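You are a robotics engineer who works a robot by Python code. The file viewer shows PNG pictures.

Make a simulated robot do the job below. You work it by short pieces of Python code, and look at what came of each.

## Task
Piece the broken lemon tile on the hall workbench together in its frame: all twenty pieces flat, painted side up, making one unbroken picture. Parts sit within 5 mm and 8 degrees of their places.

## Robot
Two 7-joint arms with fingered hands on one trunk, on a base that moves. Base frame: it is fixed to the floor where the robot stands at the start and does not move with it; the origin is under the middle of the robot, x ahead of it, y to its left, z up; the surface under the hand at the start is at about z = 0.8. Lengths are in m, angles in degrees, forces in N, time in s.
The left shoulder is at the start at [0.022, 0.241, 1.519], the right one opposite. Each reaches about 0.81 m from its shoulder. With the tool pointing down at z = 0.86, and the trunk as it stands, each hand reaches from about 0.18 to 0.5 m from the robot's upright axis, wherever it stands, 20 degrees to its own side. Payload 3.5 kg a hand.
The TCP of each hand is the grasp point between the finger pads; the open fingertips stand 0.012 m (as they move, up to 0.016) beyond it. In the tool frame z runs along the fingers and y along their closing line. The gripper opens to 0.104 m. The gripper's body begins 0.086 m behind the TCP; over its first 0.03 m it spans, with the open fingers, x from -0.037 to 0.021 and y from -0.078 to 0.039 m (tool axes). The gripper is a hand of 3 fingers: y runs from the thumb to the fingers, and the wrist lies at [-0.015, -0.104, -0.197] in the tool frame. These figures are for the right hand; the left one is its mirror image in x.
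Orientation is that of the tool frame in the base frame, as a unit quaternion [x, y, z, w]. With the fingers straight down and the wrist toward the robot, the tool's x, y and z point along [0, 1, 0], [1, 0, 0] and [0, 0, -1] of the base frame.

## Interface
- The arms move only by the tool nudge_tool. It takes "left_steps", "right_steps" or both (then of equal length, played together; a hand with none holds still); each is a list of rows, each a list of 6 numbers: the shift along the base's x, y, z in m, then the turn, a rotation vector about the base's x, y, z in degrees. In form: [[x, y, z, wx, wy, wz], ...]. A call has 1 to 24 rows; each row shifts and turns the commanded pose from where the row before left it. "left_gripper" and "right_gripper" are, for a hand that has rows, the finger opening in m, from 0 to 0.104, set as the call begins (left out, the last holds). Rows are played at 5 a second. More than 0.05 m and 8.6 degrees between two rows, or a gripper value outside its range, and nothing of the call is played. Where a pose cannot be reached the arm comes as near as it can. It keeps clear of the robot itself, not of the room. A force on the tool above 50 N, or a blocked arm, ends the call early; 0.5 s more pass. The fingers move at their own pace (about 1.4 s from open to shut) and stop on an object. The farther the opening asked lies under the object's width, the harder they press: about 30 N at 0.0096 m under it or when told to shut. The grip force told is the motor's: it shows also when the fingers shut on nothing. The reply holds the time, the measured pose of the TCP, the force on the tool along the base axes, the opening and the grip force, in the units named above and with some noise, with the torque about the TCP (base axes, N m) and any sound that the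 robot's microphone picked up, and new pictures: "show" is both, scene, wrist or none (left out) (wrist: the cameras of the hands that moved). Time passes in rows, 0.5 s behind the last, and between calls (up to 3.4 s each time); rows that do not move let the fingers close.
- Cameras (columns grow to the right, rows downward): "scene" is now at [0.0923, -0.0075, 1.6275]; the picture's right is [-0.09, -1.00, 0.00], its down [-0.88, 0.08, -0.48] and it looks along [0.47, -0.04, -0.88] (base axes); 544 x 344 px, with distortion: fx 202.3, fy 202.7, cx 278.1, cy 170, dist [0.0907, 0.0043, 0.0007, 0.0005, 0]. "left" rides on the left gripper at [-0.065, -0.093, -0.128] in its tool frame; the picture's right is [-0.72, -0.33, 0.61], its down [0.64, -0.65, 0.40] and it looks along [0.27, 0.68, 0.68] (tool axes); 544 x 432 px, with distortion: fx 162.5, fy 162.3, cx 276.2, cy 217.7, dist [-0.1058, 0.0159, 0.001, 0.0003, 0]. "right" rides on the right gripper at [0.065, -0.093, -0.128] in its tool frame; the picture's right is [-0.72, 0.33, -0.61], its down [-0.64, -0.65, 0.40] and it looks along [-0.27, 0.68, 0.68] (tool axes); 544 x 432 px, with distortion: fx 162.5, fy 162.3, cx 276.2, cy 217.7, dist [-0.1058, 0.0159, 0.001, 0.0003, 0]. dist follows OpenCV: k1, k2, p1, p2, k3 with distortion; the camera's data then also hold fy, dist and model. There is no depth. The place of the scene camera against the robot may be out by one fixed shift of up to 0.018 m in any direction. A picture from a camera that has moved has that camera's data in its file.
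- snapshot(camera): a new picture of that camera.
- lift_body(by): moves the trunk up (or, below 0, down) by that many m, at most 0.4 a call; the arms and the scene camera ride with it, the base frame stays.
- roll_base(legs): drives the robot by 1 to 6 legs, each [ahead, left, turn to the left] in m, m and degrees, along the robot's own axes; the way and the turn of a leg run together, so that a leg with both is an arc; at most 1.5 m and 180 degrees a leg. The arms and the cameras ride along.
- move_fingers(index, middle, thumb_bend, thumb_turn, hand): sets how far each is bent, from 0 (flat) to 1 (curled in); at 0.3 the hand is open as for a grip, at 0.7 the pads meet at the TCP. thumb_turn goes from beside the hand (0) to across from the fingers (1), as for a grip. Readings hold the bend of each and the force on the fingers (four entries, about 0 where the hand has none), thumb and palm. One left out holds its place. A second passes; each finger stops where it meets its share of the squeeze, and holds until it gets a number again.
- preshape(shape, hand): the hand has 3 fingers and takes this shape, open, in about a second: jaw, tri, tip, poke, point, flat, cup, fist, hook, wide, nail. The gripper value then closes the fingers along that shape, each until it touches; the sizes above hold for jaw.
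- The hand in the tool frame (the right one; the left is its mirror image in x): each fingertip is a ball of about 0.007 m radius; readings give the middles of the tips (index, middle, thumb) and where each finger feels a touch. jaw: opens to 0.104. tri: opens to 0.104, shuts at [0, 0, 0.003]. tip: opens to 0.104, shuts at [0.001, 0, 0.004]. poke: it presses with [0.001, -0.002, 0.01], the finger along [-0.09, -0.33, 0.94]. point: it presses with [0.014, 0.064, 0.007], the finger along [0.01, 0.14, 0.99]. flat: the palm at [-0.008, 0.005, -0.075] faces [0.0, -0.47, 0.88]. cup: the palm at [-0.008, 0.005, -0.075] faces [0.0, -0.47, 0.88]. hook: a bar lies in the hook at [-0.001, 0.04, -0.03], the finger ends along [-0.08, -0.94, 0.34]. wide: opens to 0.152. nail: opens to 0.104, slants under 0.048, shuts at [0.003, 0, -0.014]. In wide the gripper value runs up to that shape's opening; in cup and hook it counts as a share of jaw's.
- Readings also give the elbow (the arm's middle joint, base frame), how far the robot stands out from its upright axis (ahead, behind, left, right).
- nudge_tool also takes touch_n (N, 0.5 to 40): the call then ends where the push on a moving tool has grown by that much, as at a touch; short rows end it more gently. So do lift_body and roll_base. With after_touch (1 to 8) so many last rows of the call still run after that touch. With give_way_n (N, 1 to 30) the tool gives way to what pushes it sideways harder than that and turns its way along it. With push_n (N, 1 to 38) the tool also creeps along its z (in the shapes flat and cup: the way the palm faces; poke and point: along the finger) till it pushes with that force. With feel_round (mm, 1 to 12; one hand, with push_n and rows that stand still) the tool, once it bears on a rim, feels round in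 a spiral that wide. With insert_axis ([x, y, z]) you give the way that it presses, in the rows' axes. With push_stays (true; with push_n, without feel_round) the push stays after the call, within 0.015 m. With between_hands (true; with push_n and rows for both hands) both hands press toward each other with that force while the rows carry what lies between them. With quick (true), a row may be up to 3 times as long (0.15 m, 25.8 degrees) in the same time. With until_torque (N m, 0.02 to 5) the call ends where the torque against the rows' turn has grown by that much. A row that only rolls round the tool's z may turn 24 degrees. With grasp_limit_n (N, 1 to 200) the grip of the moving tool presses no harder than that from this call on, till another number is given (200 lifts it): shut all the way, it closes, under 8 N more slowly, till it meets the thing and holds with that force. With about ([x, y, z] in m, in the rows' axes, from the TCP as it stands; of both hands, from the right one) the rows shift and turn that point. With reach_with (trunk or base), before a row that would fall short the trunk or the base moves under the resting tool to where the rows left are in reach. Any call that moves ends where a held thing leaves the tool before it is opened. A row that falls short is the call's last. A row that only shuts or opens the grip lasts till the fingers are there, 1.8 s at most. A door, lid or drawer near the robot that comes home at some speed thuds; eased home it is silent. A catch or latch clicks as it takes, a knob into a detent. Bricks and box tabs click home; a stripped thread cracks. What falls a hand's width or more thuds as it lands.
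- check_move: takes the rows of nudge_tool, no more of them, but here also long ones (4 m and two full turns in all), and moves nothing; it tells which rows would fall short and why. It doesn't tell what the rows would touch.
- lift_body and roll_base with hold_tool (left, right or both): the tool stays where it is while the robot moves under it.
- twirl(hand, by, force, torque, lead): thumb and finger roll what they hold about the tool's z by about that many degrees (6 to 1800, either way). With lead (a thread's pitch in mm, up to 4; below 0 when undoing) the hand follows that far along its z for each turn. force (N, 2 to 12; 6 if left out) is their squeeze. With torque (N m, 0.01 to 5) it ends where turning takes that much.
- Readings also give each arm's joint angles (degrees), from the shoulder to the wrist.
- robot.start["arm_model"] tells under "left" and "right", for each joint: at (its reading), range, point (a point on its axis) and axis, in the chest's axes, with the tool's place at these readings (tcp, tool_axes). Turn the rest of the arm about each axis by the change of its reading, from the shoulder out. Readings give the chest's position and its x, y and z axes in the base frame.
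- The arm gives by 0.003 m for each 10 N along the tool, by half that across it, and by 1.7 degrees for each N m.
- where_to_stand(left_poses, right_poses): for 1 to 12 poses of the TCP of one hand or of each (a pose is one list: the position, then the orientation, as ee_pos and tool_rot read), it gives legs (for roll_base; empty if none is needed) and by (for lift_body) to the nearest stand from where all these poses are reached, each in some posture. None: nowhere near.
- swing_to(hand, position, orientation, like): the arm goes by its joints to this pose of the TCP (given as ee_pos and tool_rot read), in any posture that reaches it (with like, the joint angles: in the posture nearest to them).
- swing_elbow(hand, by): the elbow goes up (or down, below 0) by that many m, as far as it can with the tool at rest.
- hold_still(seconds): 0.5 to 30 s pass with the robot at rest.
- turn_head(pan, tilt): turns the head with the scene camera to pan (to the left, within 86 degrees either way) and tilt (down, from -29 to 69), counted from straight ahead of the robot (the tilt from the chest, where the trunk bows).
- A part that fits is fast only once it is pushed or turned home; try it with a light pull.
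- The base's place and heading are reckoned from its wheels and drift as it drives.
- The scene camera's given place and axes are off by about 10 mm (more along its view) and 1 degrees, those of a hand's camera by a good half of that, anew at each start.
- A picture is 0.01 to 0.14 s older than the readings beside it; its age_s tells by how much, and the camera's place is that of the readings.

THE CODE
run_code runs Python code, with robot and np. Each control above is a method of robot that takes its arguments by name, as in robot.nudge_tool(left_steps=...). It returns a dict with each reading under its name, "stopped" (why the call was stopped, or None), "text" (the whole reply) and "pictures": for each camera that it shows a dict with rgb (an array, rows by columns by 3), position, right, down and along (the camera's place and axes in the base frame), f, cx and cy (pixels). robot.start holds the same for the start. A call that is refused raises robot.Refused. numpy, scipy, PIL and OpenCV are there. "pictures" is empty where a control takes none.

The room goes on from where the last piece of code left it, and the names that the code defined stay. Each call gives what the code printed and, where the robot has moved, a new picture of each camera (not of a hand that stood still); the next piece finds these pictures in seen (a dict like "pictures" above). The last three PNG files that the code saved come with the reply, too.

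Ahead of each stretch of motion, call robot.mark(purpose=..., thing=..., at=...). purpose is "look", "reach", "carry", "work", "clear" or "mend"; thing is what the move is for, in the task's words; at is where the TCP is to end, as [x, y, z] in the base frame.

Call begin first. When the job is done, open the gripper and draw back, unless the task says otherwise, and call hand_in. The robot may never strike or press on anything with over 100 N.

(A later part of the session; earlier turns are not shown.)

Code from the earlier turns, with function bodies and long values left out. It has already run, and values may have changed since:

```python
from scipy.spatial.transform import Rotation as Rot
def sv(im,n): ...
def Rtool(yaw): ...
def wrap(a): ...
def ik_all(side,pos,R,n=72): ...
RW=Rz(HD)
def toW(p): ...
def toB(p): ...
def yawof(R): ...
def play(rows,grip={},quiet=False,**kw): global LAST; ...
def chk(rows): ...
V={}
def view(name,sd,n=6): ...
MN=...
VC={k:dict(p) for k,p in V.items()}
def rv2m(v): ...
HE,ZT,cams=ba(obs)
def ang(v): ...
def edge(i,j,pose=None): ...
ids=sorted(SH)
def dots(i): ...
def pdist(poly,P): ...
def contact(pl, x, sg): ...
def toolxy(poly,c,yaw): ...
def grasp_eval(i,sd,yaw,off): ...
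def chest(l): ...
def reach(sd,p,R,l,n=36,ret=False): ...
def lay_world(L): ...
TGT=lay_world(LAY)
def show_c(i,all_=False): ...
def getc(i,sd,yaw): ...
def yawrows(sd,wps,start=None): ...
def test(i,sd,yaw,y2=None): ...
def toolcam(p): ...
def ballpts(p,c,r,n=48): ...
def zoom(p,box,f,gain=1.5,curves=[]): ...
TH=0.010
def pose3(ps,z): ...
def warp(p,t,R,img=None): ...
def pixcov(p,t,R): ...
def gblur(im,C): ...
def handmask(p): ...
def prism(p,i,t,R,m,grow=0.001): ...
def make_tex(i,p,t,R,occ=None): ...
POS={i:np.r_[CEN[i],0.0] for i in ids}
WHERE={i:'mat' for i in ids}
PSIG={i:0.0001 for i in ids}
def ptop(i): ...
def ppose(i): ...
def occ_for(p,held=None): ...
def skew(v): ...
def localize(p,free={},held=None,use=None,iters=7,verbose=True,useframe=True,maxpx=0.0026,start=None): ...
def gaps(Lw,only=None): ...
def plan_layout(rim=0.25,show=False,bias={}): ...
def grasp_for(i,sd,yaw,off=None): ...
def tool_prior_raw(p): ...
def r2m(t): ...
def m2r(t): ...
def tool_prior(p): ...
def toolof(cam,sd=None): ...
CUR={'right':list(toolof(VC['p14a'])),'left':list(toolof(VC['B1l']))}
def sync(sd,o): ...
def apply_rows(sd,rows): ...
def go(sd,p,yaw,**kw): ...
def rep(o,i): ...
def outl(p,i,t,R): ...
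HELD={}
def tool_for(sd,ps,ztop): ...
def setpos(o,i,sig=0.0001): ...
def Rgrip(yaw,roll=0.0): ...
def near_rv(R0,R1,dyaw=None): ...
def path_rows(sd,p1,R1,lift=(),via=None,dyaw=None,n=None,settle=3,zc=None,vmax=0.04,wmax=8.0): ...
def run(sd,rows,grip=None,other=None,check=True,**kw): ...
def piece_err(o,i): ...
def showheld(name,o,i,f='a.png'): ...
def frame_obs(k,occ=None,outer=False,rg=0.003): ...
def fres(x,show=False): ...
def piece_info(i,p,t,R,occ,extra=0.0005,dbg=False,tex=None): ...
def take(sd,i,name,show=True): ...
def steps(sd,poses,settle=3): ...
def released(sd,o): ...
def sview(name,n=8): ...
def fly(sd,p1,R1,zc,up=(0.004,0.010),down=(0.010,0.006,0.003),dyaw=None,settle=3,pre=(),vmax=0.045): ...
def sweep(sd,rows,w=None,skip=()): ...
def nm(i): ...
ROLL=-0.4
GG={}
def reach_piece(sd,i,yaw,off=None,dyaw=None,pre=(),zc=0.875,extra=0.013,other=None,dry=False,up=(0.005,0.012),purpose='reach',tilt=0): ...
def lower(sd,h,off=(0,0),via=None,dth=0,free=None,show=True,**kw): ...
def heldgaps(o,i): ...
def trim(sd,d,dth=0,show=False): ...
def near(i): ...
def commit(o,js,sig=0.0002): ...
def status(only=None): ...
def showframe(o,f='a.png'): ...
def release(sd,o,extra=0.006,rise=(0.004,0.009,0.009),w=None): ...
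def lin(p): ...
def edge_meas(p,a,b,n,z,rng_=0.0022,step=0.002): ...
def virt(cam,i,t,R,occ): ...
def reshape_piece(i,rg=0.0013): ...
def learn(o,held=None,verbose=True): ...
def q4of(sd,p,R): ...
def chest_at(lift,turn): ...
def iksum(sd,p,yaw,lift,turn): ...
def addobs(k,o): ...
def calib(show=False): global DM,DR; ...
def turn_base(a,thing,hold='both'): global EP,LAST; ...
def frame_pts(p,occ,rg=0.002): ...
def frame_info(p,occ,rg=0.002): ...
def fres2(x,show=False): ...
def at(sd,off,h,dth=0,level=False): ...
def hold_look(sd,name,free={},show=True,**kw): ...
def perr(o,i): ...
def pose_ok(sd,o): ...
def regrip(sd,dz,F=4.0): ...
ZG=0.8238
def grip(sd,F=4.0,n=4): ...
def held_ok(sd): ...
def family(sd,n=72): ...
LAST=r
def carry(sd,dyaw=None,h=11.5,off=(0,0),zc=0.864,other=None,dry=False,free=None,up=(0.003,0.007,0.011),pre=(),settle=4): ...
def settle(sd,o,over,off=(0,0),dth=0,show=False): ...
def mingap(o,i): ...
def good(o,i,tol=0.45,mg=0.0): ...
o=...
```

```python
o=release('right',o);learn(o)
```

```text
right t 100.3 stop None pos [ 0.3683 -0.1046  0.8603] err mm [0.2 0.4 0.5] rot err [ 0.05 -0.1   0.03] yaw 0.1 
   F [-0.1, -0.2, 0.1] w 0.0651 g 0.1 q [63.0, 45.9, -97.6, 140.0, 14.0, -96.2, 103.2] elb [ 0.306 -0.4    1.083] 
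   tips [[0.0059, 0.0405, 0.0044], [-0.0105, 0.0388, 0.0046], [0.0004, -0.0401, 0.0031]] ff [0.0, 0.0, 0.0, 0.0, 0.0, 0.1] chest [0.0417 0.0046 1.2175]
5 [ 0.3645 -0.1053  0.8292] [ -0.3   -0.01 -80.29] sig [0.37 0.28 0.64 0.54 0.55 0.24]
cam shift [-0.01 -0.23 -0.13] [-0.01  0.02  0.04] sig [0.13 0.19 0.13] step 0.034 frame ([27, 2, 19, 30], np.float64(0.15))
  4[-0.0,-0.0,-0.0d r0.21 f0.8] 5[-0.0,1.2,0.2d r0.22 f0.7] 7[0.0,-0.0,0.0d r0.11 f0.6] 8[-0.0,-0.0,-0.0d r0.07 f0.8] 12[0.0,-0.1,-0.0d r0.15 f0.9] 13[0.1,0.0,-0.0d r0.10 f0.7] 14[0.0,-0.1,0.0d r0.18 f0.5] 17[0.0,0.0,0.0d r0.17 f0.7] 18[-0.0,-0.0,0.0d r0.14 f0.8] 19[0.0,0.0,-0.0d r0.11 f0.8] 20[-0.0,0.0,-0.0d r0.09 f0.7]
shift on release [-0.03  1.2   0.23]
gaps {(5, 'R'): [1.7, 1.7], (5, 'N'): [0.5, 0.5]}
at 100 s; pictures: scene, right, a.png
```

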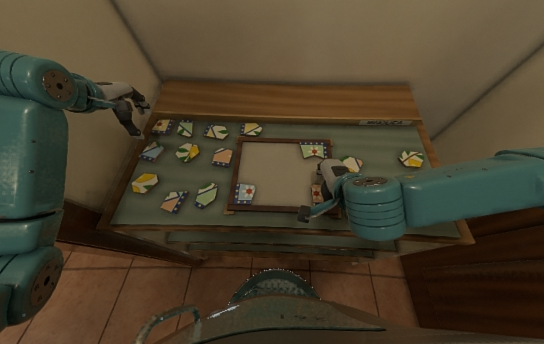

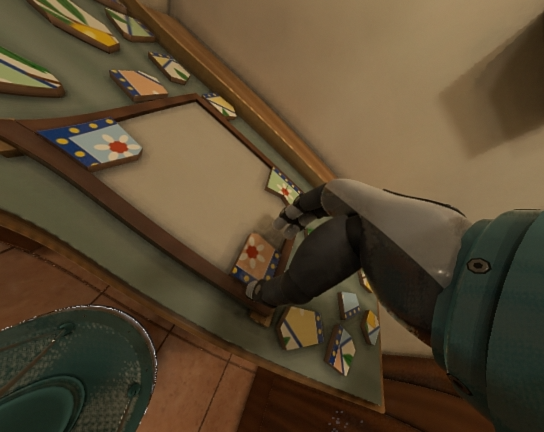

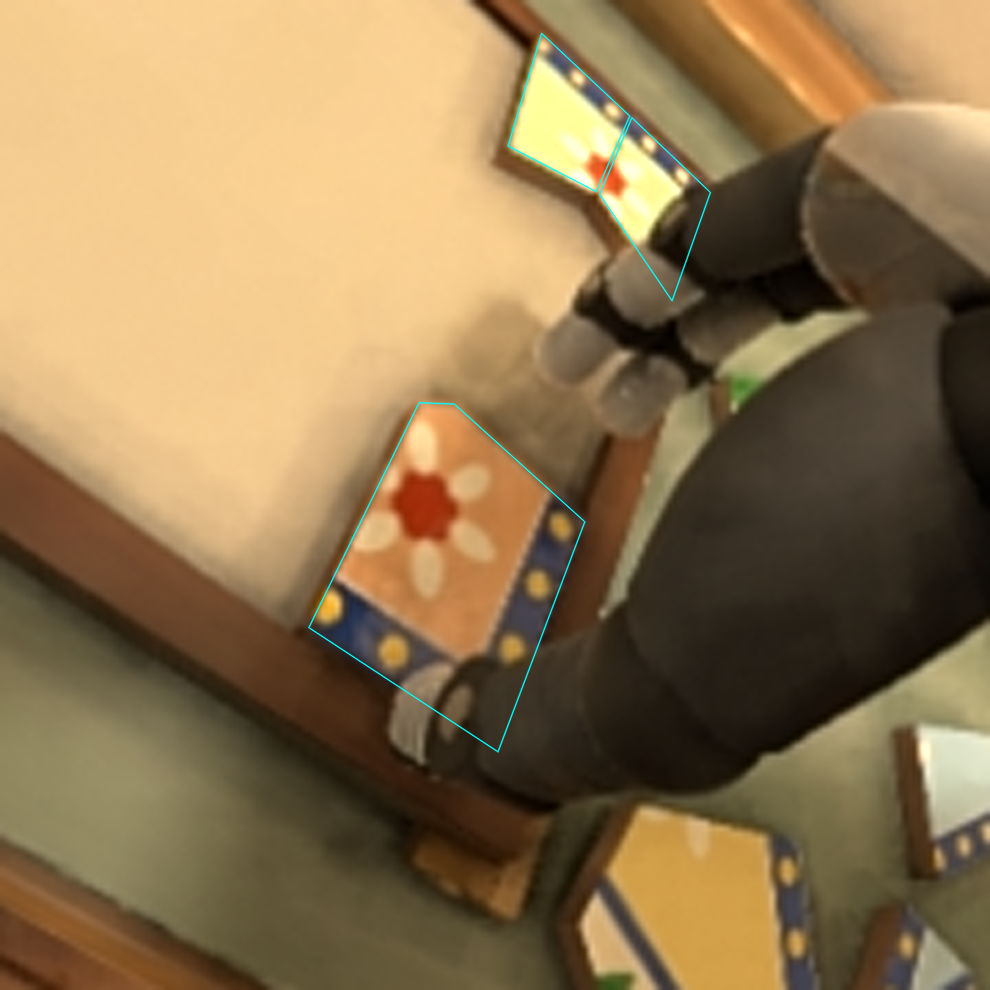

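```python
rows=path_rows('right',np.r_[POS[17][:2],0.872],Rgrip(27,ROLL),zc=0.875,settle=0)
robot.mark(purpose='clear',thing=nm(5),at=toB(m2r(np.r_[POS[17][:2],0.872])).tolist())
r=run('right',rows,grip=0.052)
os_=turn_base(-18,nm(1))
```

```text
right t 102.7 stop None pos [ 0.4075 -0.2986  0.8727] err mm [-0.6  0.7  0.4] rot err [ 0.03 -0.2   0.31] yaw 27.1 
   F [0.3, 0.1, -0.7] w 0.0521 g 0.0 q [67.4, 93.5, -95.7, 130.1, 38.9, -30.7, 43.4] elb [ 0.142 -0.529  1.206] 
   tips [[0.0063, 0.0326, 0.0041], [-0.0109, 0.0328, 0.0042], [-0.001, -0.0339, 0.0025]] ff [0.0, 0.1, 0.1, 0.2, 0.0, 0.0] chest [0.0419 0.0046 1.2175]
[0.0966, -0.1168, 0.4] [0.518, 0.24, 0.489, 0.567]
left t 105.9 stop None pos [0.5182 0.3621 0.9032] err mm [-1.   3.  -0.4] rot err [-0.3  -0.11  0.33] yaw 10.6 
   F [0.0, 0.1, -0.7] w 0.072 g 0.0 q [9.7, 32.3, 17.5, 115.8, 24.6, -88.5, 17.1] elb [0.169 0.385 0.967] 
   tips [[-0.0061, 0.0421, 0.004], [0.0111, 0.0424, 0.0036], [0.0, -0.0419, 0.0031]] ff [0.1, 0.0, 0.1, 0.0, 0.0, 0.0] chest [ 0.0412 -0.0078  1.2171]
right t 105.9 stop None pos [ 0.4083 -0.2958  0.873 ] err mm [0.2 3.5 0.7] rot err [-0.25  0.01  0.15] yaw 27.0 
   F [-0.5, -0.4, 0.3] w 0.0521 g 0.1 q [77.5, 64.4, -96.4, 117.5, 51.8, -39.4, 30.7] elb [ 0.12  -0.53   1.162] 
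   tips [[0.0063, 0.0326, 0.0041], [-0.0109, 0.0328, 0.0042], [-0.001, -0.0339, 0.0025]] ff [0.0, 0.0, 0.0, 0.0, 0.1, 0.0] chest [ 0.0412 -0.0078  1.2171]
cam shift [ 3.24 -3.19 -0.23] [ 0.15  0.11 -0.26] sig [0.22 0.19 0.13] step 0.002 frame None
  1[-0.0,0.0,0.0d r0.06 f0.8] 2[-0.0,0.0,0.1d r0.06 f0.8] 3[0.0,0.0,0.0d r0.05 f0.8] 4[0.0,0.0,-0.0d r0.05 f0.8] 6[0.0,-0.0,-0.1d r0.07 f0.7] 7[0.0,0.0,0.0d r0.05 f0.9] 8[-0.1,-0.1,0.0d r0.09 f0.7] 9[0.0,-0.0,0.0d r0.06 f0.9]
cam shift [-1.89 -1.56  1.77] [ 0.06  0.   -0.22] sig [0.2  0.16 0.2 ] step 0.001 frame ([5, 9, 16, 1], np.float64(0.12))
  5[0.1,0.0,0.1d r0.16 f0.9] 12[0.0,0.0,0.0d r0.15 f0.7] 13[-0.1,0.0,-0.0d r0.12 f0.7] 14[-0.0,0.0,0.0d r0.21 f0.7] 16[-0.0,0.1,0.1d r0.08 f0.8] 17[-0.0,-0.0,-0.0d r0.24 f0.7] 18[-0.1,-0.1,-0.1d r0.09 f0.8] 19[0.0,-0.0,-0.0d r0.22 f0.8] 20[0.1,-0.0,0.0d r0.07 f0.8]
b51l [ 0.6 -0.2 -0.2] | b52r [-0.5  0.2  1.4] | 
mounts [-1.5  3.8  0.3] [-0.7  3.8 -0.2] DM [-3.2  0.1  0.1] DR [ 0.08 -0.03 -0.28]
at 106 s; pictures: scene, right
```

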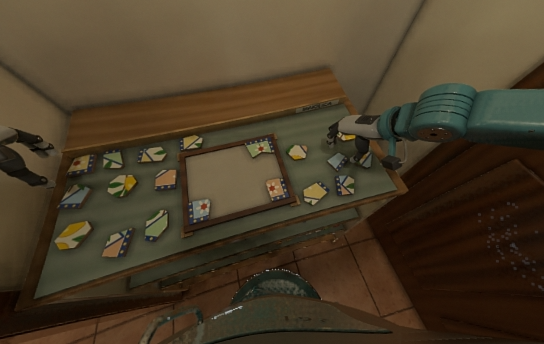

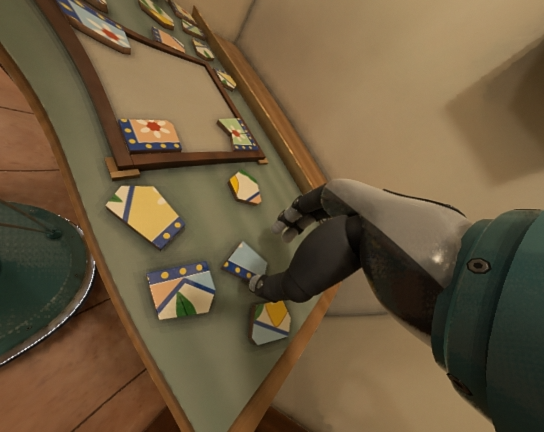

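```python
learn(os_['right'])
def fam_at(sd,p,R,n=36,show=True):
    c=toW(LAST['chest position']);Rc=RW.T@np.array(LAST['chest axes']).T;Q,E,W=ik_all(sd,Rc.T@(m2r(p)-c),Rc.T@R,n);E=E@Rc.T+c;ok=(Q[:,5]<0)&(E[:,2]<1.22)
    if show:
        for q,e in zip(Q[ok],E[ok]): print('  ',np.round(q).astype(int),np.round(e,3))
    return Q[ok],E[ok]
for i,yw in [(1,85),(2,92)]:
    g=grasp_for(i,'left',yw);print(g);fam_at('left',np.r_[g['tcp'],ZG],Rtool(yw))
print('place 1');fam_at('left',np.r_[TGT[1][:2],0.84],Rtool(85+TGT[1][2]));
```

```text
sharper templates [20]
{'i': 1, 'sd': 'left', 'yaw': 85, 'off': np.float64(0.0010000000000000009), 'tcp': array([0.5782, 0.3719]), 'w': np.float64(0.04844987476534356), 'dy': np.float64(-0.002094480949334218), 'angs': [-7, -7, -4], 'worst': np.float64(6.983049297035498)}
   [ 37   9  12  75 -35 -97  73] [0.281 0.248 0.971]
   [  36   15    4   75  -26 -101   78] [0.28  0.275 0.974]
   [  36   21   -4   75  -17 -103   84] [0.28  0.301 0.981]
   [  37   26  -13   75   -8 -104   91] [0.283 0.325 0.992]
   [  39   32  -22   75    1 -105   97] [0.287 0.347 1.007]
   [  42   37  -32   75   11 -104  104] [0.293 0.366 1.025]
   [  47   42  -43   75   20 -102  110] [0.3   0.381 1.046]
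   [  53   46  -55   75   29 -100  116] [0.308 0.392 1.068]
   [ 60  48 -69  75  37 -96 121] [0.318 0.399 1.092]
   [ 69  50 -84  75  45 -92 126] [0.328 0.402 1.117]
   [ 78  50 -99  75  53 -87 130] [0.339 0.4   1.141]
   [  87   48 -113   75   60  -82  134] [0.35  0.393 1.164]
   [  94   45 -127   75   68  -76  136] [0.36  0.382 1.186]
   [ 100   41 -139   75   75  -70  138] [0.37  0.367 1.206]
   [  98  -12  134   75 -157  -28   81] [0.39  0.133 1.199]
   [  93  -16  125   75 -140  -31   70] [0.382 0.117 1.178]
   [  88  -19  115   75 -126  -36   62] [0.374 0.106 1.156]
   [  82  -21  105   75 -114  -41   57] [0.364 0.099 1.132]
   [ 63 -20  74  75 -88 -60  53] [0.333 0.105 1.059]
   [ 57 -18  64  75 -80 -66  53] [0.322 0.117 1.038]
   [ 52 -15  54  75 -73 -72  55] [0.312 0.132 1.018]
   [ 48 -12  45  75 -66 -78  57] [0.303 0.15  1.001]
   [ 44  -7  36  75 -59 -84  60] [0.295 0.172 0.988]
   [ 41  -2  28  75 -51 -89  64] [0.289 0.196 0.978]
   [ 38   3  20  75 -43 -93  68] [0.284 0.222 0.972]
{'i': 2, 'sd': 'left', 'yaw': 92, 'off': np.float64(0.0010000000000000009), 'tcp': array([0.5781, 0.3039]), 'w': np.float64(0.040754447414490316), 'dy': np.float64(0.000546601771732453), 'angs': [2, 2, -10], 'worst': np.float64(9.570170251983285)}
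   [  40    4    5   71  -38 -105   86] [0.292 0.217 0.979]
   [  40   10   -4   71  -28 -108   91] [0.295 0.242 0.981]
   [  41   15  -12   71  -18 -110   97] [0.299 0.266 0.988]
   [  42   20  -21   71   -8 -112  103] [0.304 0.289 0.998]
   [  45   26  -30   71    3 -112  110] [0.311 0.309 1.011]
   [  49   30  -40   71   13 -111  116] [0.319 0.326 1.028]
   [  53   34  -51   71   23 -109  122] [0.328 0.339 1.047]
   [  59   37  -63   71   33 -107  128] [0.337 0.349 1.068]
   [  66   39  -75   71   42 -103  133] [0.347 0.355 1.091]
   [ 73  40 -88  71  51 -99 137] [0.356 0.356 1.114]
   [  80   40 -101   71   59  -94  140] [0.366 0.353 1.137]
   [  87   38 -113   71   67  -88  143] [0.375 0.346 1.16 ]
   [  93   35 -125   71   75  -83  145] [0.383 0.334 1.18 ]
   [  98   32 -136   71   83  -77  146] [0.39  0.319 1.199]
   [  97  -19  134   71 -161  -39   96] [0.376 0.098 1.196]
   [ 52 -20  49  71 -79 -80  70] [0.305 0.105 1.025]
   [ 48 -16  39  71 -71 -85  72] [0.299 0.123 1.009]
   [ 45 -12  30  71 -63 -91  74] [0.295 0.145 0.996]
   [ 43  -7  22  71 -55 -96  77] [0.293 0.168 0.986]
   [  41   -1   13   71  -47 -101   81] [0.292 0.192 0.981]
place 1
   [  33    3    5   86   40 -107  -76] [0.262 0.218 0.958]
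   [  33   10   -3   86   48 -102  -70] [0.265 0.249 0.96 ]
   [ 34  16 -10  86  56 -97 -66] [0.27  0.278 0.968]
   [ 36  23 -18  86  63 -91 -62] [0.277 0.305 0.98 ]
   [ 38  29 -27  86  70 -84 -60] [0.285 0.33  0.997]
   [ 42  34 -37  86  77 -78 -58] [0.295 0.35  1.017]
   [ 48  39 -48  86  84 -71 -57] [0.306 0.367 1.041]
   [ 55  43 -60  86  91 -64 -56] [0.317 0.379 1.067]
   [ 63  46 -73  86  98 -56 -57] [0.329 0.386 1.094]
   [ 73  47 -88  86 107 -50 -59] [0.341 0.387 1.122]
   [  82   46 -102   86  116  -43  -62] [0.353 0.384 1.15 ]
   [  91   44 -116   86  128  -37  -68] [0.363 0.375 1.178]
   [  98   40 -128   86  142  -32  -77] [0.373 0.361 1.203]
   [  34   -3   13   86   31 -111  -82] [0.261 0.188 0.96 ]
at 106 s; pictures: none, as the robot has not moved
```

```python
sd='left';g=grasp_for(1,sd,83,-0.0005);g['R']=Rgrip(83,ROLL);GG[sd]=g;print(g['angs'],g['dy'],g['tcp'])
tgt=np.r_[g['tcp'],ZG];pe=tgt+[0,0,0.021]
rows=np.concatenate([path_rows(sd,pe,g['R'],via=[np.r_[0.55,0.355,0.895],np.r_[tgt[:2],0.885]],settle=0),[[0,0,-d,0,0,0] for d in (0.011,0.007,0.003)],np.zeros((3,6))])
sweep(sd,rows,g['w']+0.013);print(chk({sd:rows}))
robot.mark(purpose='reach',thing=nm(1),at=toB(m2r(tgt)).tolist())
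r=play({sd:rows[:6]},{sd:g['w']+0.013});rest=rows[6:]
k='a1_%d'%len(V);view(k,sd);o=localize(V[k]);learn(o)
```

```text
[-5, -5, -6] -0.0014909585960920894 [0.5767 0.3719]
clear mm {1: (4.5, 12), 2: (2.8, 12), 'wall': (30.8, 11)} rows 18
every row is in reach
left fingertips at the last pose, as now bent (base frame): [[0.608, 0.395, 0.82], [0.591, 0.394, 0.82], [0.607, 0.309, 0.82]]
left t 107.4 stop None pos [0.5627 0.3647 0.8864] err mm [2.2 0.1 1. ] rot err [ 0.06  0.08 -0.24] yaw 46.7 
   F [0.1, -0.4, 1.3] w 0.0636 g 0.2 q [24.1, 22.7, 6.8, 102.9, -7.0, -97.3, 44.8] elb [0.229 0.324 0.959] 
   tips [[-0.0057, 0.0379, 0.0039], [0.0107, 0.0379, 0.0041], [-0.0003, -0.039, 0.0026]] ff [0.0, 0.1, 0.0, 0.0, 0.0, 0.0] chest [ 0.0414 -0.008   1.2171]
cam shift [ 0.82 -0.8  -0.8 ] [0.11 0.09 0.06] sig [0.28 0.33 0.2 ] step 0.001 frame None
  1[-0.1,0.0,0.0d r0.13 f0.8] 2[0.0,0.0,0.1d r0.08 f0.8] 3[0.0,-0.1,-0.0d r0.08 f0.7] 6[-0.0,-0.0,-0.1d r0.12 f0.6] 7[-0.0,0.0,0.0d r0.10 f0.9] 9[0.0,0.1,0.2d r0.11 f0.7]
sharper templates [1, 2, 7]
at 107 s; pictures: scene, left
```

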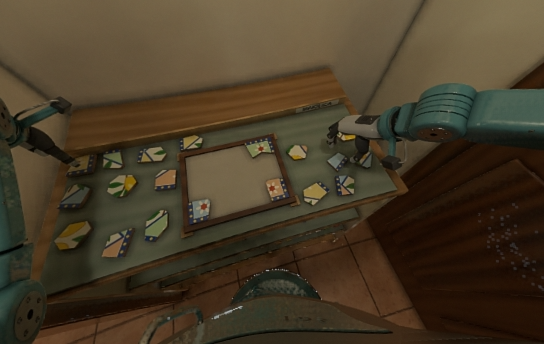

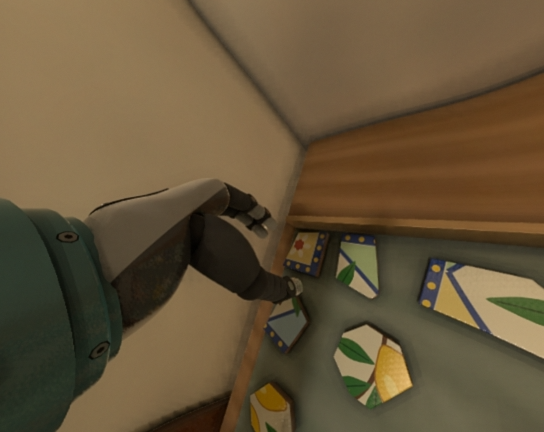

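```python
addobs(k,o)
r=play({sd:np.concatenate([rest[:-6],[[0,0,-0.008,0,0,0]],np.zeros((2,6))])},{sd:g['w']+0.009})
k='a1_%d'%len(V);view(k,sd);o=localize(V[k],free={1:(0.0005,1)});addobs(k,o);calib(True);CUR[sd]=list(toolof(o['cam']));print(CUR[sd][0]-tgt);setpos(o,1);learn(o)
p=V[k];tc=toolcam(p);sv(zoom(p,(199,180,339,330),6,1.8,[ballpts(tc,np.array(t),0.007) for t in p['read']['left_fingertips']]),'a.png')
```

```text
left t 109.2 stop None pos [0.5794 0.3739 0.8353] err mm [ 1.3  1.7 -0.8] rot err [-0.    0.07 -0.35] yaw 82.9 
   F [-0.1, 0.0, 1.1] w 0.0578 g 0.0 q [35.7, 13.7, 5.7, 77.9, -28.4, -100.8, 74.1] elb [0.28  0.271 0.975] 
   tips [[-0.0068, 0.0354, 0.0042], [0.0116, 0.0348, 0.0041], [0.0004, -0.037, 0.0028]] ff [0.1, 0.0, 0.0, 0.0, 0.0, 0.1] chest [ 0.0413 -0.0078  1.2171]
cam shift [ 1.24 -0.67 -1.13] [0.   0.13 0.21] sig [0.22 0.31 0.34] step 0.001 frame None
  1[-0.2,-0.1,0.2d r0.13 f0.7] 2[-0.0,-0.0,0.2d r0.14 f0.9] 6[0.0,-0.0,-0.0d r0.08 f0.2] 7[-0.0,0.0,-0.0d r0.15 f0.8] 9[0.0,0.0,0.0d r0.13 f0.8]
b51l [ 0.4 -0.   0.1] | b52r [-0.9  0.3  1.4] | a1_53 [ 0.2 -0.1 -0.3] | a1_54 [ 0.  -0.3 -0.6] | 
mounts [-1.7  3.4  0.5] [-0.8  3.8 -0.1] DM [-2.7 -0.   0. ] DR [ 0.07 -0.   -0.3 ]
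[ 0.0009 -0.0004  0.0119]
sharper templates [2]
at 109 s; pictures: scene, left, a.png
```

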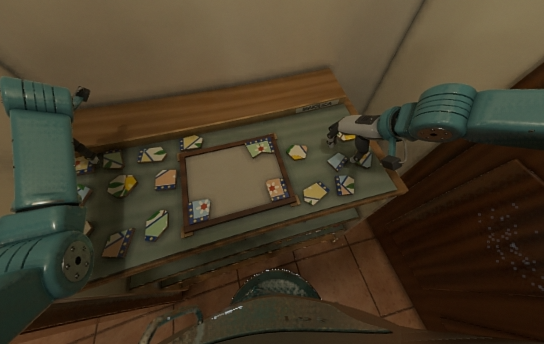

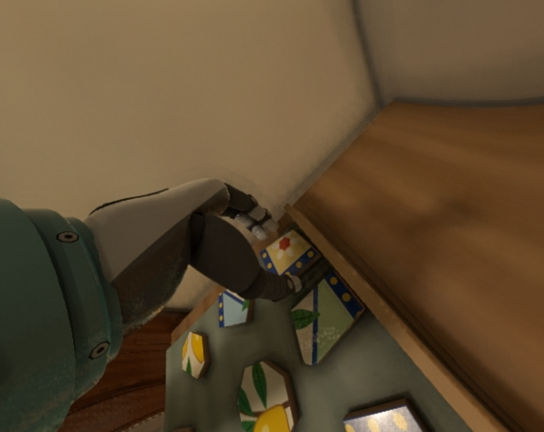

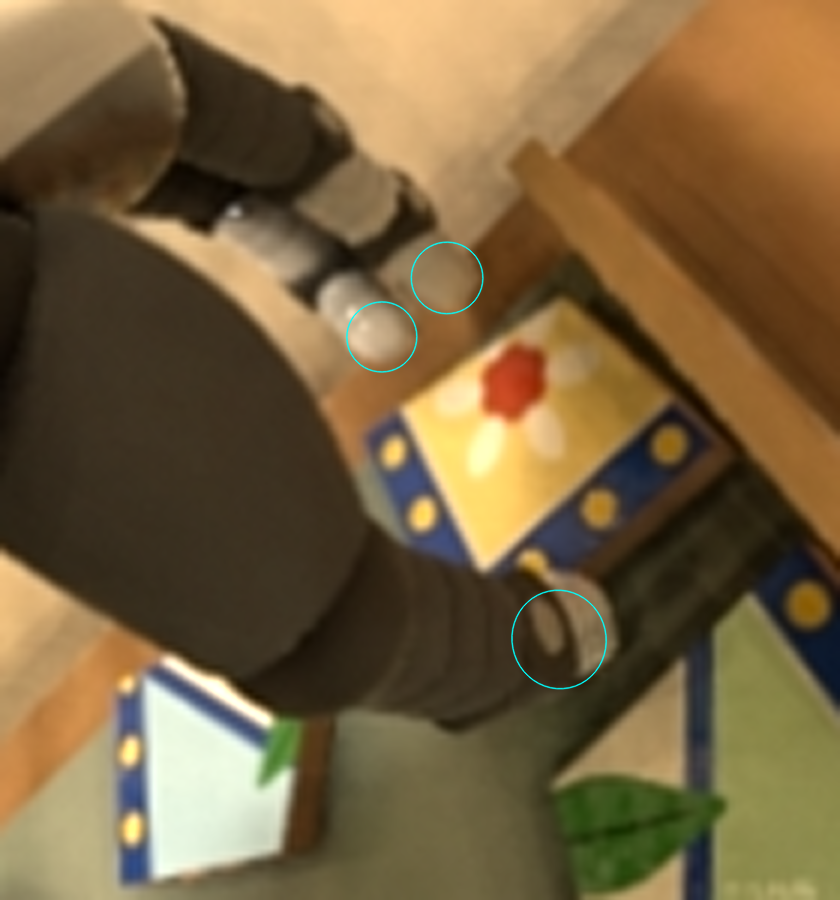

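```python
def at_grasp(sd):
    g=GG[sd];i=g['i'];k='g%d_%d'%(i,len(V));view(k,sd);o=localize(V[k],free={i:(0.0007,1)});sync(sd,o)
    if max(np.sqrt(np.diag(o['C'])[:3]))<0.0005: addobs(k,o)
    if i in o['P']: setpos(o,i)
    g['tcp']=grasp_for(i,sd,g['yaw'],g['off'])['tcp'];learn(o)
    print('tool error mm',np.round((o['tool'][0]-np.r_[g['tcp'],ZG])*1e3,2),np.round(Rot.from_matrix(o['tool'][1]@g['R'].T).as_rotvec(degrees=True),2),LAST.get(sd+'_touch'));return o
rows=np.concatenate([go(sd,np.r_[g['tcp']+[0,0.0005],ZG+0.0002],CUR[sd][1],n=3),np.zeros((2,6))])
r=play({sd:rows});o=at_grasp(sd)
if pose_ok(sd,o): o=grip(sd);held_ok(sd);rows=carry(sd,dyaw=-179,h=7.5,off=(-0.4,-0.4),dry=True,pre=[[-0.001,0,0.003,0,0,0],[-0.002,0,0.007,0,0,0],[-0.004,-0.002,0.012,0,0,0]],up=())
```

```text
left t 110.3 stop None pos [0.5795 0.3753 0.8257] err mm [2.3 2.2 1.3] rot err [-0.02 -0.05 -0.47] yaw 82.8 
   F [-0.6, -0.4, 0.3] w 0.0578 g 0.0 q [35.1, 13.5, 5.9, 76.5, -28.3, -98.9, 75.1] elb [0.274 0.269 0.967] 
   tips [[-0.0068, 0.0354, 0.0042], [0.0116, 0.0348, 0.0041], [0.0004, -0.037, 0.0028]] ff [0.0, 0.1, 0.0, 0.0, 0.1, 0.0] chest [ 0.0412 -0.0077  1.2171]
cam shift [ 0.41 -0.72 -0.13] [0.05 0.01 0.08] sig [0.19 0.26 0.26] step 0.002 frame None
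  1[0.1,0.1,-0.1d r0.14 f0.7] 2[0.0,0.0,0.1d r0.09 f0.9] 6[-0.0,0.0,-0.0d r0.08 f0.3] 7[-0.0,-0.0,-0.1d r0.11 f0.7] 9[0.0,0.0,0.0d r0.13 f0.8]
tool error mm [0.67 0.51 0.41] [ 0.06 -0.1  -0.24] None
left t 111.7 stop None pos [0.5795 0.3755 0.8256] err mm [2.3 2.4 1.2] rot err [-0.02 -0.05 -0.47] yaw 82.8 
   F [0.4, -1.2, 0.1] w 0.0442 g 4.2 q [35.1, 13.5, 5.9, 76.5, -28.3, -98.9, 75.1] elb [0.274 0.269 0.967] 
   tips [[-0.0059, 0.0264, 0.0052], [0.0108, 0.0288, 0.0045], [0.0002, -0.0319, 0.0034]] ff [2.2, 2.0, 0.1, 0.0, 4.3, 0.0] chest [ 0.0413 -0.0077  1.2171]
[[-0.0058, 0.022, 0.0045], [0.012, 0.0233, 0.0041], [0.0001, -0.0261, 0.0031]]
cam shift [ 0.38 -0.58 -0.18] [ 0.05 -0.    0.09] sig [0.19 0.27 0.26] step 0.001 frame None
  1[-0.2,0.9,0.3d r0.14 f0.5] 2[0.0,0.0,0.1d r0.09 f0.9] 6[-0.0,-0.0,-0.1d r0.08 f0.4] 7[-0.0,-0.0,-0.1d r0.11 f0.7] 9[0.0,0.0,0.0d r0.13 f0.8]
in hand [0.37 0.04 2.66] tool [0.5772 0.3727 0.8241]
clear mm {'lip': (7.7, 0), 'wall': (38.8, 0)} rows 36
every row is in reach
left fingertips at the last pose, as now bent (base frame): [[0.577, 0.041, 0.836], [0.594, 0.04, 0.836], [0.578, 0.1, 0.837]]
at 112 s; pictures: scene, left, a.png
```

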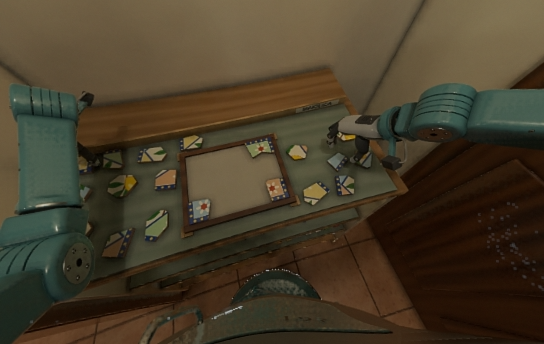

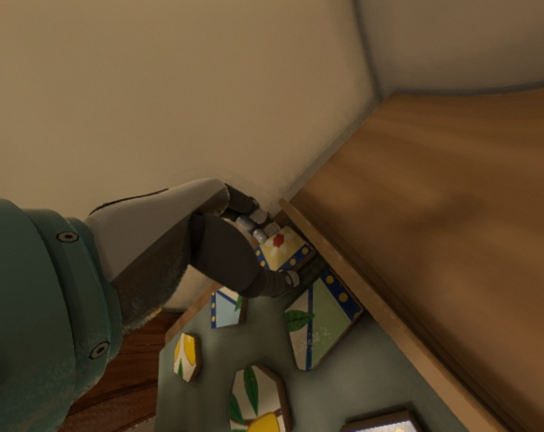

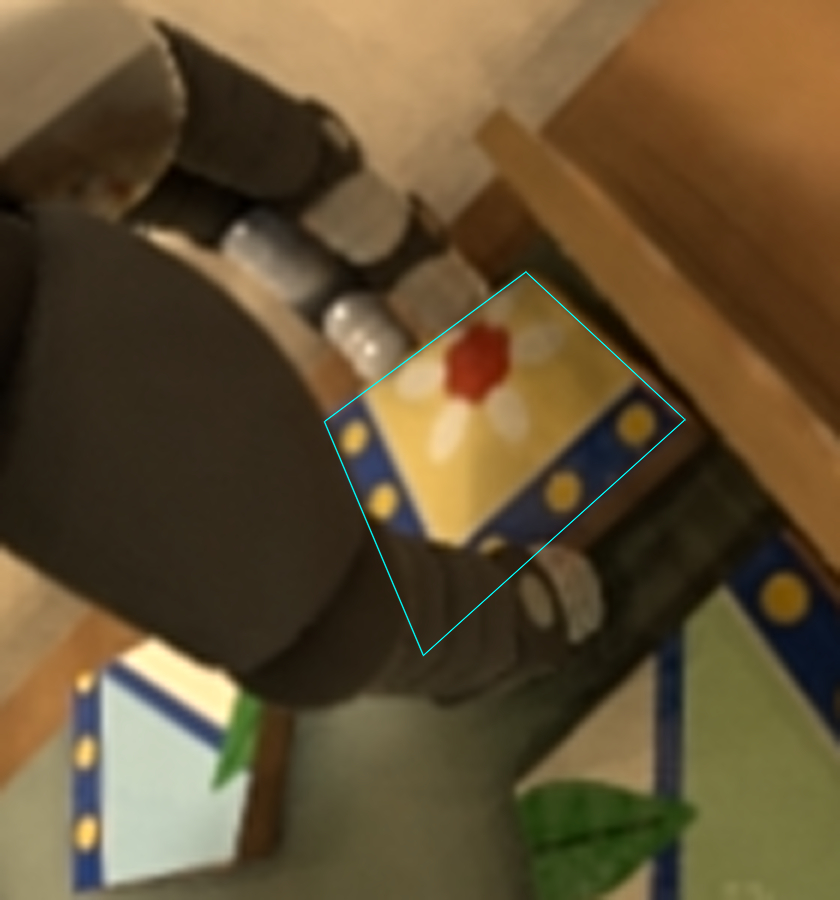

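```python
def run(sd,rows,grip=None,other=None,check=True,chunk=24,**kw):
    rows=np.asarray(rows,float)
    if check:
        big=[rows[k:k+2].sum(0) for k in range(0,len(rows),2)] if len(rows)>24 else rows
        t=chk({sd:big})
        if 'every row is in reach' not in t: print(t);raise RuntimeError('not in reach')
    n=int(np.ceil(len(rows)/chunk));cuts=[0]+[len(rows)-chunk*k for k in range(n-1,-1,-1)]
    if n==2 and cuts[1]<8: cuts[1]=min(chunk,len(rows)//2)
    for a,b in zip(cuts,cuts[1:]):
        d={sd:rows[a:b]};g={} if grip is None else {sd:grip}
        if other is not None and len(other[1][a:b]):
            d[other[0]]=other[1][a:b]
            if len(other)>2 and other[2] is not None: g[other[0]]=other[2]
        r=play(d,g,quiet=b<len(rows),**kw)
        if r['stopped']: break
        el=toW(r['left_elbow']);er=toW(r['right_elbow'])
        if b<len(rows):
            print('   elbow on the way',np.round(el if sd=='left' else er,3),r[sd+'_joint angles'])
            if (el[1]>0.378 and el[0]>0.19 and 'left' in d) or er[1]<-0.57: REST[sd]=rows[b:];raise RuntimeError('elbow near a wall')
    return r
REST={}
o=carry(sd,dyaw=-179,h=7.5,off=(-0.4,-0.4),pre=[[-0.001,0,0.003,0,0,0],[-0.002,0,0.007,0,0,0],[-0.004,-0.002,0.012,0,0,0]],up=())
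```

```text
clear mm {'lip': (7.7, 0), 'wall': (38.8, 0)} rows 36
   elbow on the way [0.207 0.323 0.947] [19.1, 22.0, 2.8, 106.3, -1.1, -89.8, 37.6]
left t 119.4 stop None pos [0.5061 0.0975 0.8395] err mm [ 0.9  1.1 -0.3] rot err [-0.21  0.08 -0.06] yaw -95.7 
   F [0.5, 0.6, -1.4] w 0.0438 g 4.3 q [38.5, 28.5, -26.8, 84.8, 71.6, -85.5, -62.5] elb [0.284 0.327 0.998] 
   tips [[-0.0065, 0.0257, 0.0048], [0.0108, 0.0288, 0.0045], [0.0003, -0.0318, 0.0028]] ff [2.5, 1.7, 0.0, 0.0, 4.1, 0.0] chest [ 0.0412 -0.0077  1.2175]
[[-0.0056, 0.0214, 0.0036], [0.0127, 0.0228, 0.0036], [0.0012, -0.026, 0.0032]]
cam shift [ 1.15  2.62 -0.56] [-0.18  0.15  0.06] sig [0.24 0.2  0.15] step 0.022 frame ([0, 0, 45, 8], np.float64(0.15))
  3[0.0,0.0,0.1d r0.07 f0.6] 4[-0.1,-0.3,-0.1d r0.08 f0.2] 8[-0.0,0.0,-0.0d r0.12 f0.8] 11[-0.0,0.1,0.1d r0.11 f0.5] 12[-0.1,-0.2,0.0d r0.16 f0.9]
  held moved (world axes) [ 0.38  0.53 -0.17] [-0.44 -0.39 -0.44] rel 0.20 frac 0.52 sig [0.16 0.25 0.31 0.63 0.64 0.31]
piece 1 vs target: xy mm [-1.33  2.24] bottom over floor 6.97 rot [-0.5  -0.17 -0.36]
gaps {(1, 'L'): [-2.1, -1.5], (1, 'F'): [1.5, 2.1]}
err [-1.31  2.2   6.97 -0.36]
sharper templates [8]
at 119 s; pictures: scene, left, a.png
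```

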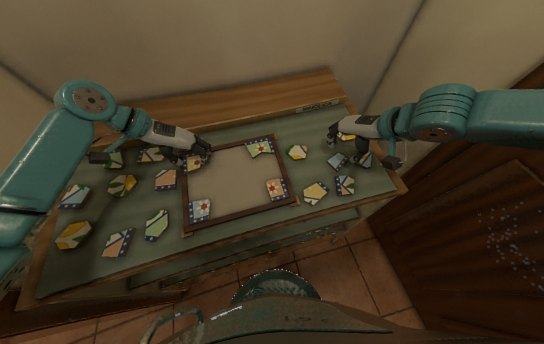

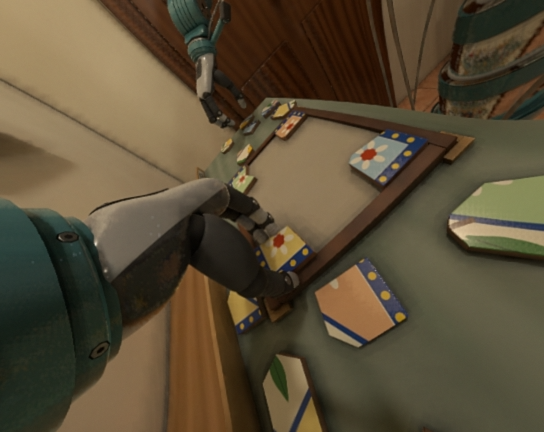

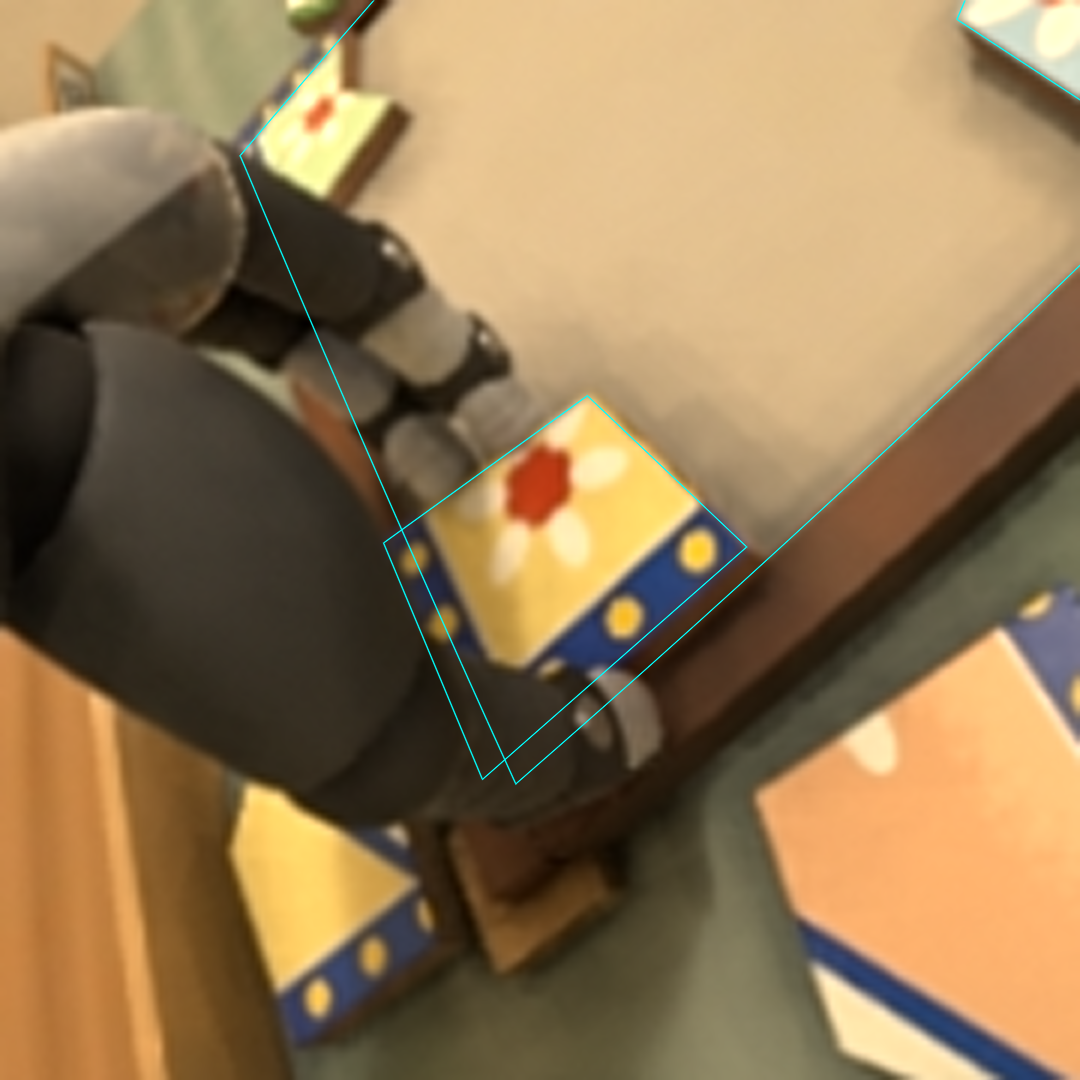

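```python
def recalib(show=False):
    def mount(sd): return MN[sd][0]+HE[sd][:3],rv2m(HE[sd][3:6])@MN[sd][1]
    old={sd:mount(sd) for sd in CUR};calib(show)
    for sd in CUR:
        (m0,R0),(m1,R1)=old[sd],mount(sd);Rr=R1@R0.T;tr=m1-Rr@m0   # old tool coords -> new
        t,R=CUR[sd];Rn=R@Rr.T;CUR[sd]=[t-Rn@tr,Rn]
        if sd in HELD:
            HELD[sd][1:]=[Rr@HELD[sd][1]+tr,Rr@HELD[sd][2]];HELD[sd+'0']=(Rr@HELD[sd+'0'][0]+tr,Rr@HELD[sd+'0'][1])
recalib(True)
o=hold_look(sd,o['name'],show=False)
print(reshape_piece(8),reshape_piece(1),reshape_piece(2),reshape_piece(7),reshape_piece(20));plan_layout(rim=0.3);print(perr(o,1))
o=settle(sd,o,'rim',off=(-0.1,-0.1))
if good(o,1): o=release(sd,o)
```

```text
b51l [ 0.5 -0.3  0.2] | b52r [-1.3 -0.   1.4] | a1_53 [ 0.2  0.  -0.2] | a1_54 [-0.2  0.  -0.5] | g1_55 [-0.  -0.4  0.1] | c1_57 [ 0.3  1.4 -0.3] | 
mounts [-1.6  2.8  0.5] [-0.8  3.7 -0.2] DM [-2.3  0.3 -0. ] DR [ 0.07  0.02 -0.3 ]
cam shift [ 0.52  1.72 -0.5 ] [-0.16  0.11  0.03] sig [0.22 0.19 0.12] step 0.016 frame ([0, 0, 45, 8], np.float64(0.12))
  3[-0.0,0.0,0.1d r0.07 f0.6] 4[-0.1,-0.3,-0.1d r0.08 f0.2] 8[-0.0,0.0,-0.0d r0.07 f0.9] 11[-0.0,0.1,0.1d r0.11 f0.5] 12[-0.1,-0.2,0.0d r0.16 f0.9]
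  held moved (world axes) [ 0.38  0.51 -0.17] [-0.48 -0.44 -0.47] rel 0.20 frac 0.51 sig [0.16 0.25 0.31 0.63 0.65 0.31]
piece 1 vs target: xy mm [-1.31  2.23] bottom over floor 6.97 rot [-0.55 -0.2  -0.39]
0.00045012699894545936 0.001110017598760501 0.0004389288469027434 0.0002593695702901526 0.0007112534205926279
planned gaps min -0.30 mean 0.69 max 2.03
[-1.4299  2.1667  6.9674 -0.3221]
left t 120.1 stop None pos [0.507  0.095  0.8381] err mm [ 0.5  0.8 -0.4] rot err [-0.21  0.08 -0.38] yaw -95.7 
   F [-0.2, 0.1, -1.4] w 0.0435 g 4.3 q [38.8, 28.1, -27.0, 84.1, 71.4, -85.3, -62.6] elb [0.286 0.326 1.   ] 
   tips [[-0.0057, 0.0276, 0.0039], [0.0108, 0.0288, 0.0045], [0.0003, -0.0318, 0.0028]] ff [2.7, 1.4, 0.1, 0.0, 4.2, 0.1] chest [ 0.0411 -0.0077  1.2175]
[[-0.0059, 0.021, 0.0038], [0.0127, 0.0222, 0.0043], [0.0002, -0.0259, 0.0037]] [0.06, -0.21, -0.27]
cam shift [ 0.95  1.24 -0.64] [-0.18  0.14 -0.09] sig [0.22 0.19 0.12] step 0.020 frame ([0, 0, 45, 8], np.float64(0.18))
  3[-0.0,0.0,0.0d r0.08 f0.5] 4[-0.1,-0.4,-0.1d r0.08 f0.3] 8[-0.0,0.0,-0.1d r0.07 f0.9] 11[-0.0,0.1,0.1d r0.11 f0.4] 12[-0.1,-0.2,-0.0d r0.16 f0.9]
  held moved (world axes) [ 0.19  0.29 -0.12] [0.33 0.19 0.05] rel 0.20 frac 0.52 sig [0.16 0.25 0.31 0.61 0.62 0.29]
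piece 1 vs target: xy mm [-0.31 -0.61] bottom over floor 5.85 rot [0.22 0.42 0.18]
gaps {(1, 'L'): [0.8, 0.9], (1, 'F'): [0.5, 0.6]}
err [-0.35 -0.59  5.85  0.18]
NOT YET [-0.35 -0.59  5.85  0.18] 0.45904724669470437
at 120 s; pictures: scene
```

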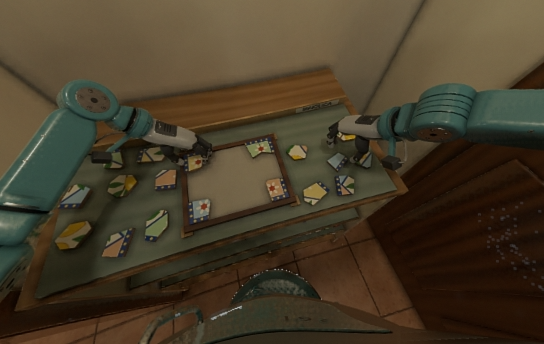

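```python
o=trim(sd,(0.15,0.5,-0.2),0)
if good(o,1): o=release(sd,o);learn(o);plan_layout(rim=0.3,show=True)
```

```text
left t 120.8 stop None pos [0.5079 0.0952 0.8368] err mm [ 1.3  0.6 -1.5] rot err [-0.21  0.08 -0.38] yaw -95.7 
   F [-0.1, 0.3, 0.2] w 0.0435 g 3.8 q [38.8, 28.2, -27.0, 84.1, 71.4, -85.3, -62.8] elb [0.286 0.326 1.   ] 
   tips [[-0.0057, 0.0276, 0.0039], [0.0108, 0.0288, 0.0045], [0.0003, -0.0318, 0.0028]] ff [2.6, 1.4, 0.1, 0.1, 4.1, 0.0] chest [ 0.0412 -0.0078  1.2175]
[[-0.006, 0.0214, 0.0043], [0.0116, 0.0228, 0.0043], [-0.0005, -0.0256, 0.003]] [0.05, -0.29, -0.51]
cam shift [ 1.08  1.02 -0.11] [-0.2   0.13 -0.07] sig [0.22 0.19 0.12] step 0.019 frame ([0, 0, 45, 9], np.float64(0.17))
  3[-0.0,0.0,0.1d r0.08 f0.6] 4[-0.1,-0.4,-0.1d r0.08 f0.2] 8[-0.0,0.0,-0.1d r0.07 f0.9] 11[-0.0,0.1,0.1d r0.11 f0.5] 12[-0.1,-0.2,-0.0d r0.16 f0.9]
  held moved (world axes) [ 0.19  0.28 -0.12] [0.34 0.18 0.06] rel 0.20 frac 0.52 sig [0.16 0.25 0.31 0.6  0.62 0.29]
piece 1 vs target: xy mm [0.06 0.37] bottom over floor 5.73 rot [0.22 0.38 0.2 ]
gaps {(1, 'L'): [-0.1, -0.1], (1, 'F'): [0.1, 0.2]}
NOT YET [0.02 0.39 5.73 0.21] -0.12353388128082243
at 121 s; pictures: scene
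```

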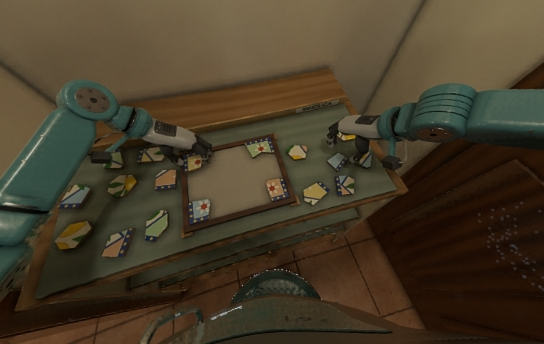

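```python
def trim(sd,d,dth=0,show=False,n=4):
    i=HELD[sd][0];r=run(sd,[[d[0]*1e-3,d[1]*1e-3,d[2]*1e-3,0,0,dth]]+[[0]*6]*n,check=False);print(r.get(sd+'_touch'),r.get(sd+'_mean force'))
    k='t%d_%d'%(i,len(V));o=hold_look(sd,k,show=show);o['name']=k;VC[k]=o['cam'];heldgaps(o,i);return o
o=release(sd,o);learn(o);addobs(o['name'],o);plan_layout(rim=0.3,show=True)
```

```text
left t 123.2 stop None pos [0.5085 0.0964 0.86  ] err mm [ 1.9  1.8 -0.3] rot err [-0.11 -0.05 -0.38] yaw -95.7 
   F [0.0, -0.1, -0.8] w 0.053 g 0.1 q [40.4, 28.8, -26.5, 86.3, 72.3, -87.6, -60.1] elb [0.293 0.328 1.003] 
   tips [[-0.0057, 0.0344, 0.0038], [0.0112, 0.0352, 0.0037], [0.0002, -0.035, 0.0031]] ff [0.0, 0.0, 0.0, 0.0, 0.0, 0.0] chest [ 0.0412 -0.0078  1.2175]
1 [0.5054 0.0958 0.8298] [   0.15    0.91 -178.37] sig [0.23 0.37 0.6  0.46 0.46 0.2 ]
cam shift [ 1.8   1.21 -0.07] [-0.12  0.06 -0.12] sig [0.25 0.22 0.13] step 0.021 frame ([0, 0, 45, 9], np.float64(0.15))
  1[-0.5,-1.1,-0.0d r0.11 f0.7] 3[-0.0,0.1,-0.0d r0.11 f0.7] 4[-0.1,-0.3,-0.1d r0.10 f0.2] 8[-0.0,0.0,-0.0d r0.07 f0.9] 11[-0.0,0.1,0.1d r0.12 f0.6] 12[-0.1,-0.2,0.1d r0.18 f0.9]
shift on release [-0.52 -1.12 -0.  ]
gaps {(1, 'L'): [1.0, 1.1], (1, 'F'): [0.6, 0.6]}
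planned gaps min -0.30 mean 0.68 max 2.09
{(1, 20): [0.5, 0.3], (1, 4): [0.5, 0.1], (3, 20): [0.4, 0.4], (3, 7): [1.0, 0.8], (3, 15): [0.5, 1.2], (2, 3): [0.5, 0.5], (2, 13): [0.6, 0.9], (2, 11): [0.9, 0.8], (2, 15): [0.7, 0.7], (11, 13): [1.0, 0.8], (11, 14): [1.0, 1.3], (11, 15): [1.0, 1.2], (11, 16): [1.5, 0.8], (10, 11): [0.6, 0.9], (10, 16): [1.1, 0.7], (5, 10): [0.9, 0.7], (5, 8): [0.1, -0.1], (5, 16): [0.5, 0.7], (8, 19): [0.4, 0.4], (8, 9): [0.3, 0.2], (8, 16): [2.0, 1.9], (17, 19): [0.9, 0.5], (17, 18): [1.0, 1.1], (12, 17): [0.9, 0.4], (12, 18): [1.0, 0.7], (6, 12): [0.1, 0.4], (6, 18): [0.9, 0.4], (6, 7): [0.1, 2.1], (4, 20): [1.6, 1.2], (4, 6): [0.4, 0.2], (4, 7): [0.8, 0.6], (18, 19): [0.7, 1.1], (7, 20): [0.7, 0.7], (7, 18): [0.9, 1.3], (7, 9): [0.3, 0.4], (7, 15): [0.8, 0.6], (9, 19): [1.4, 1.1], (9, 18): [0.5, 0.8], (9, 15): [1.0, 0.7], (9, 16): [0.7, 1.0], (15, 16): [0.6, 0.5], (20, 'F'): [0.5, 0.5], (3, 'F'): [0.5, 0.1], (2, 'F'): [0.2, 0.3], (11, 'R'): [0.3, 0.3], (10, 'R'): [0.3, 0.3], (8, 'N'): [0.2, 0.0], (19, 'N'): [0.4, 0.4], (17, 'N'): [0.6, 0.4], (6, 'L'): [0.3, -0.3], (4, 'L'): [1.0, 0.3]}
at 123 s; pictures: scene, left, a.png
```

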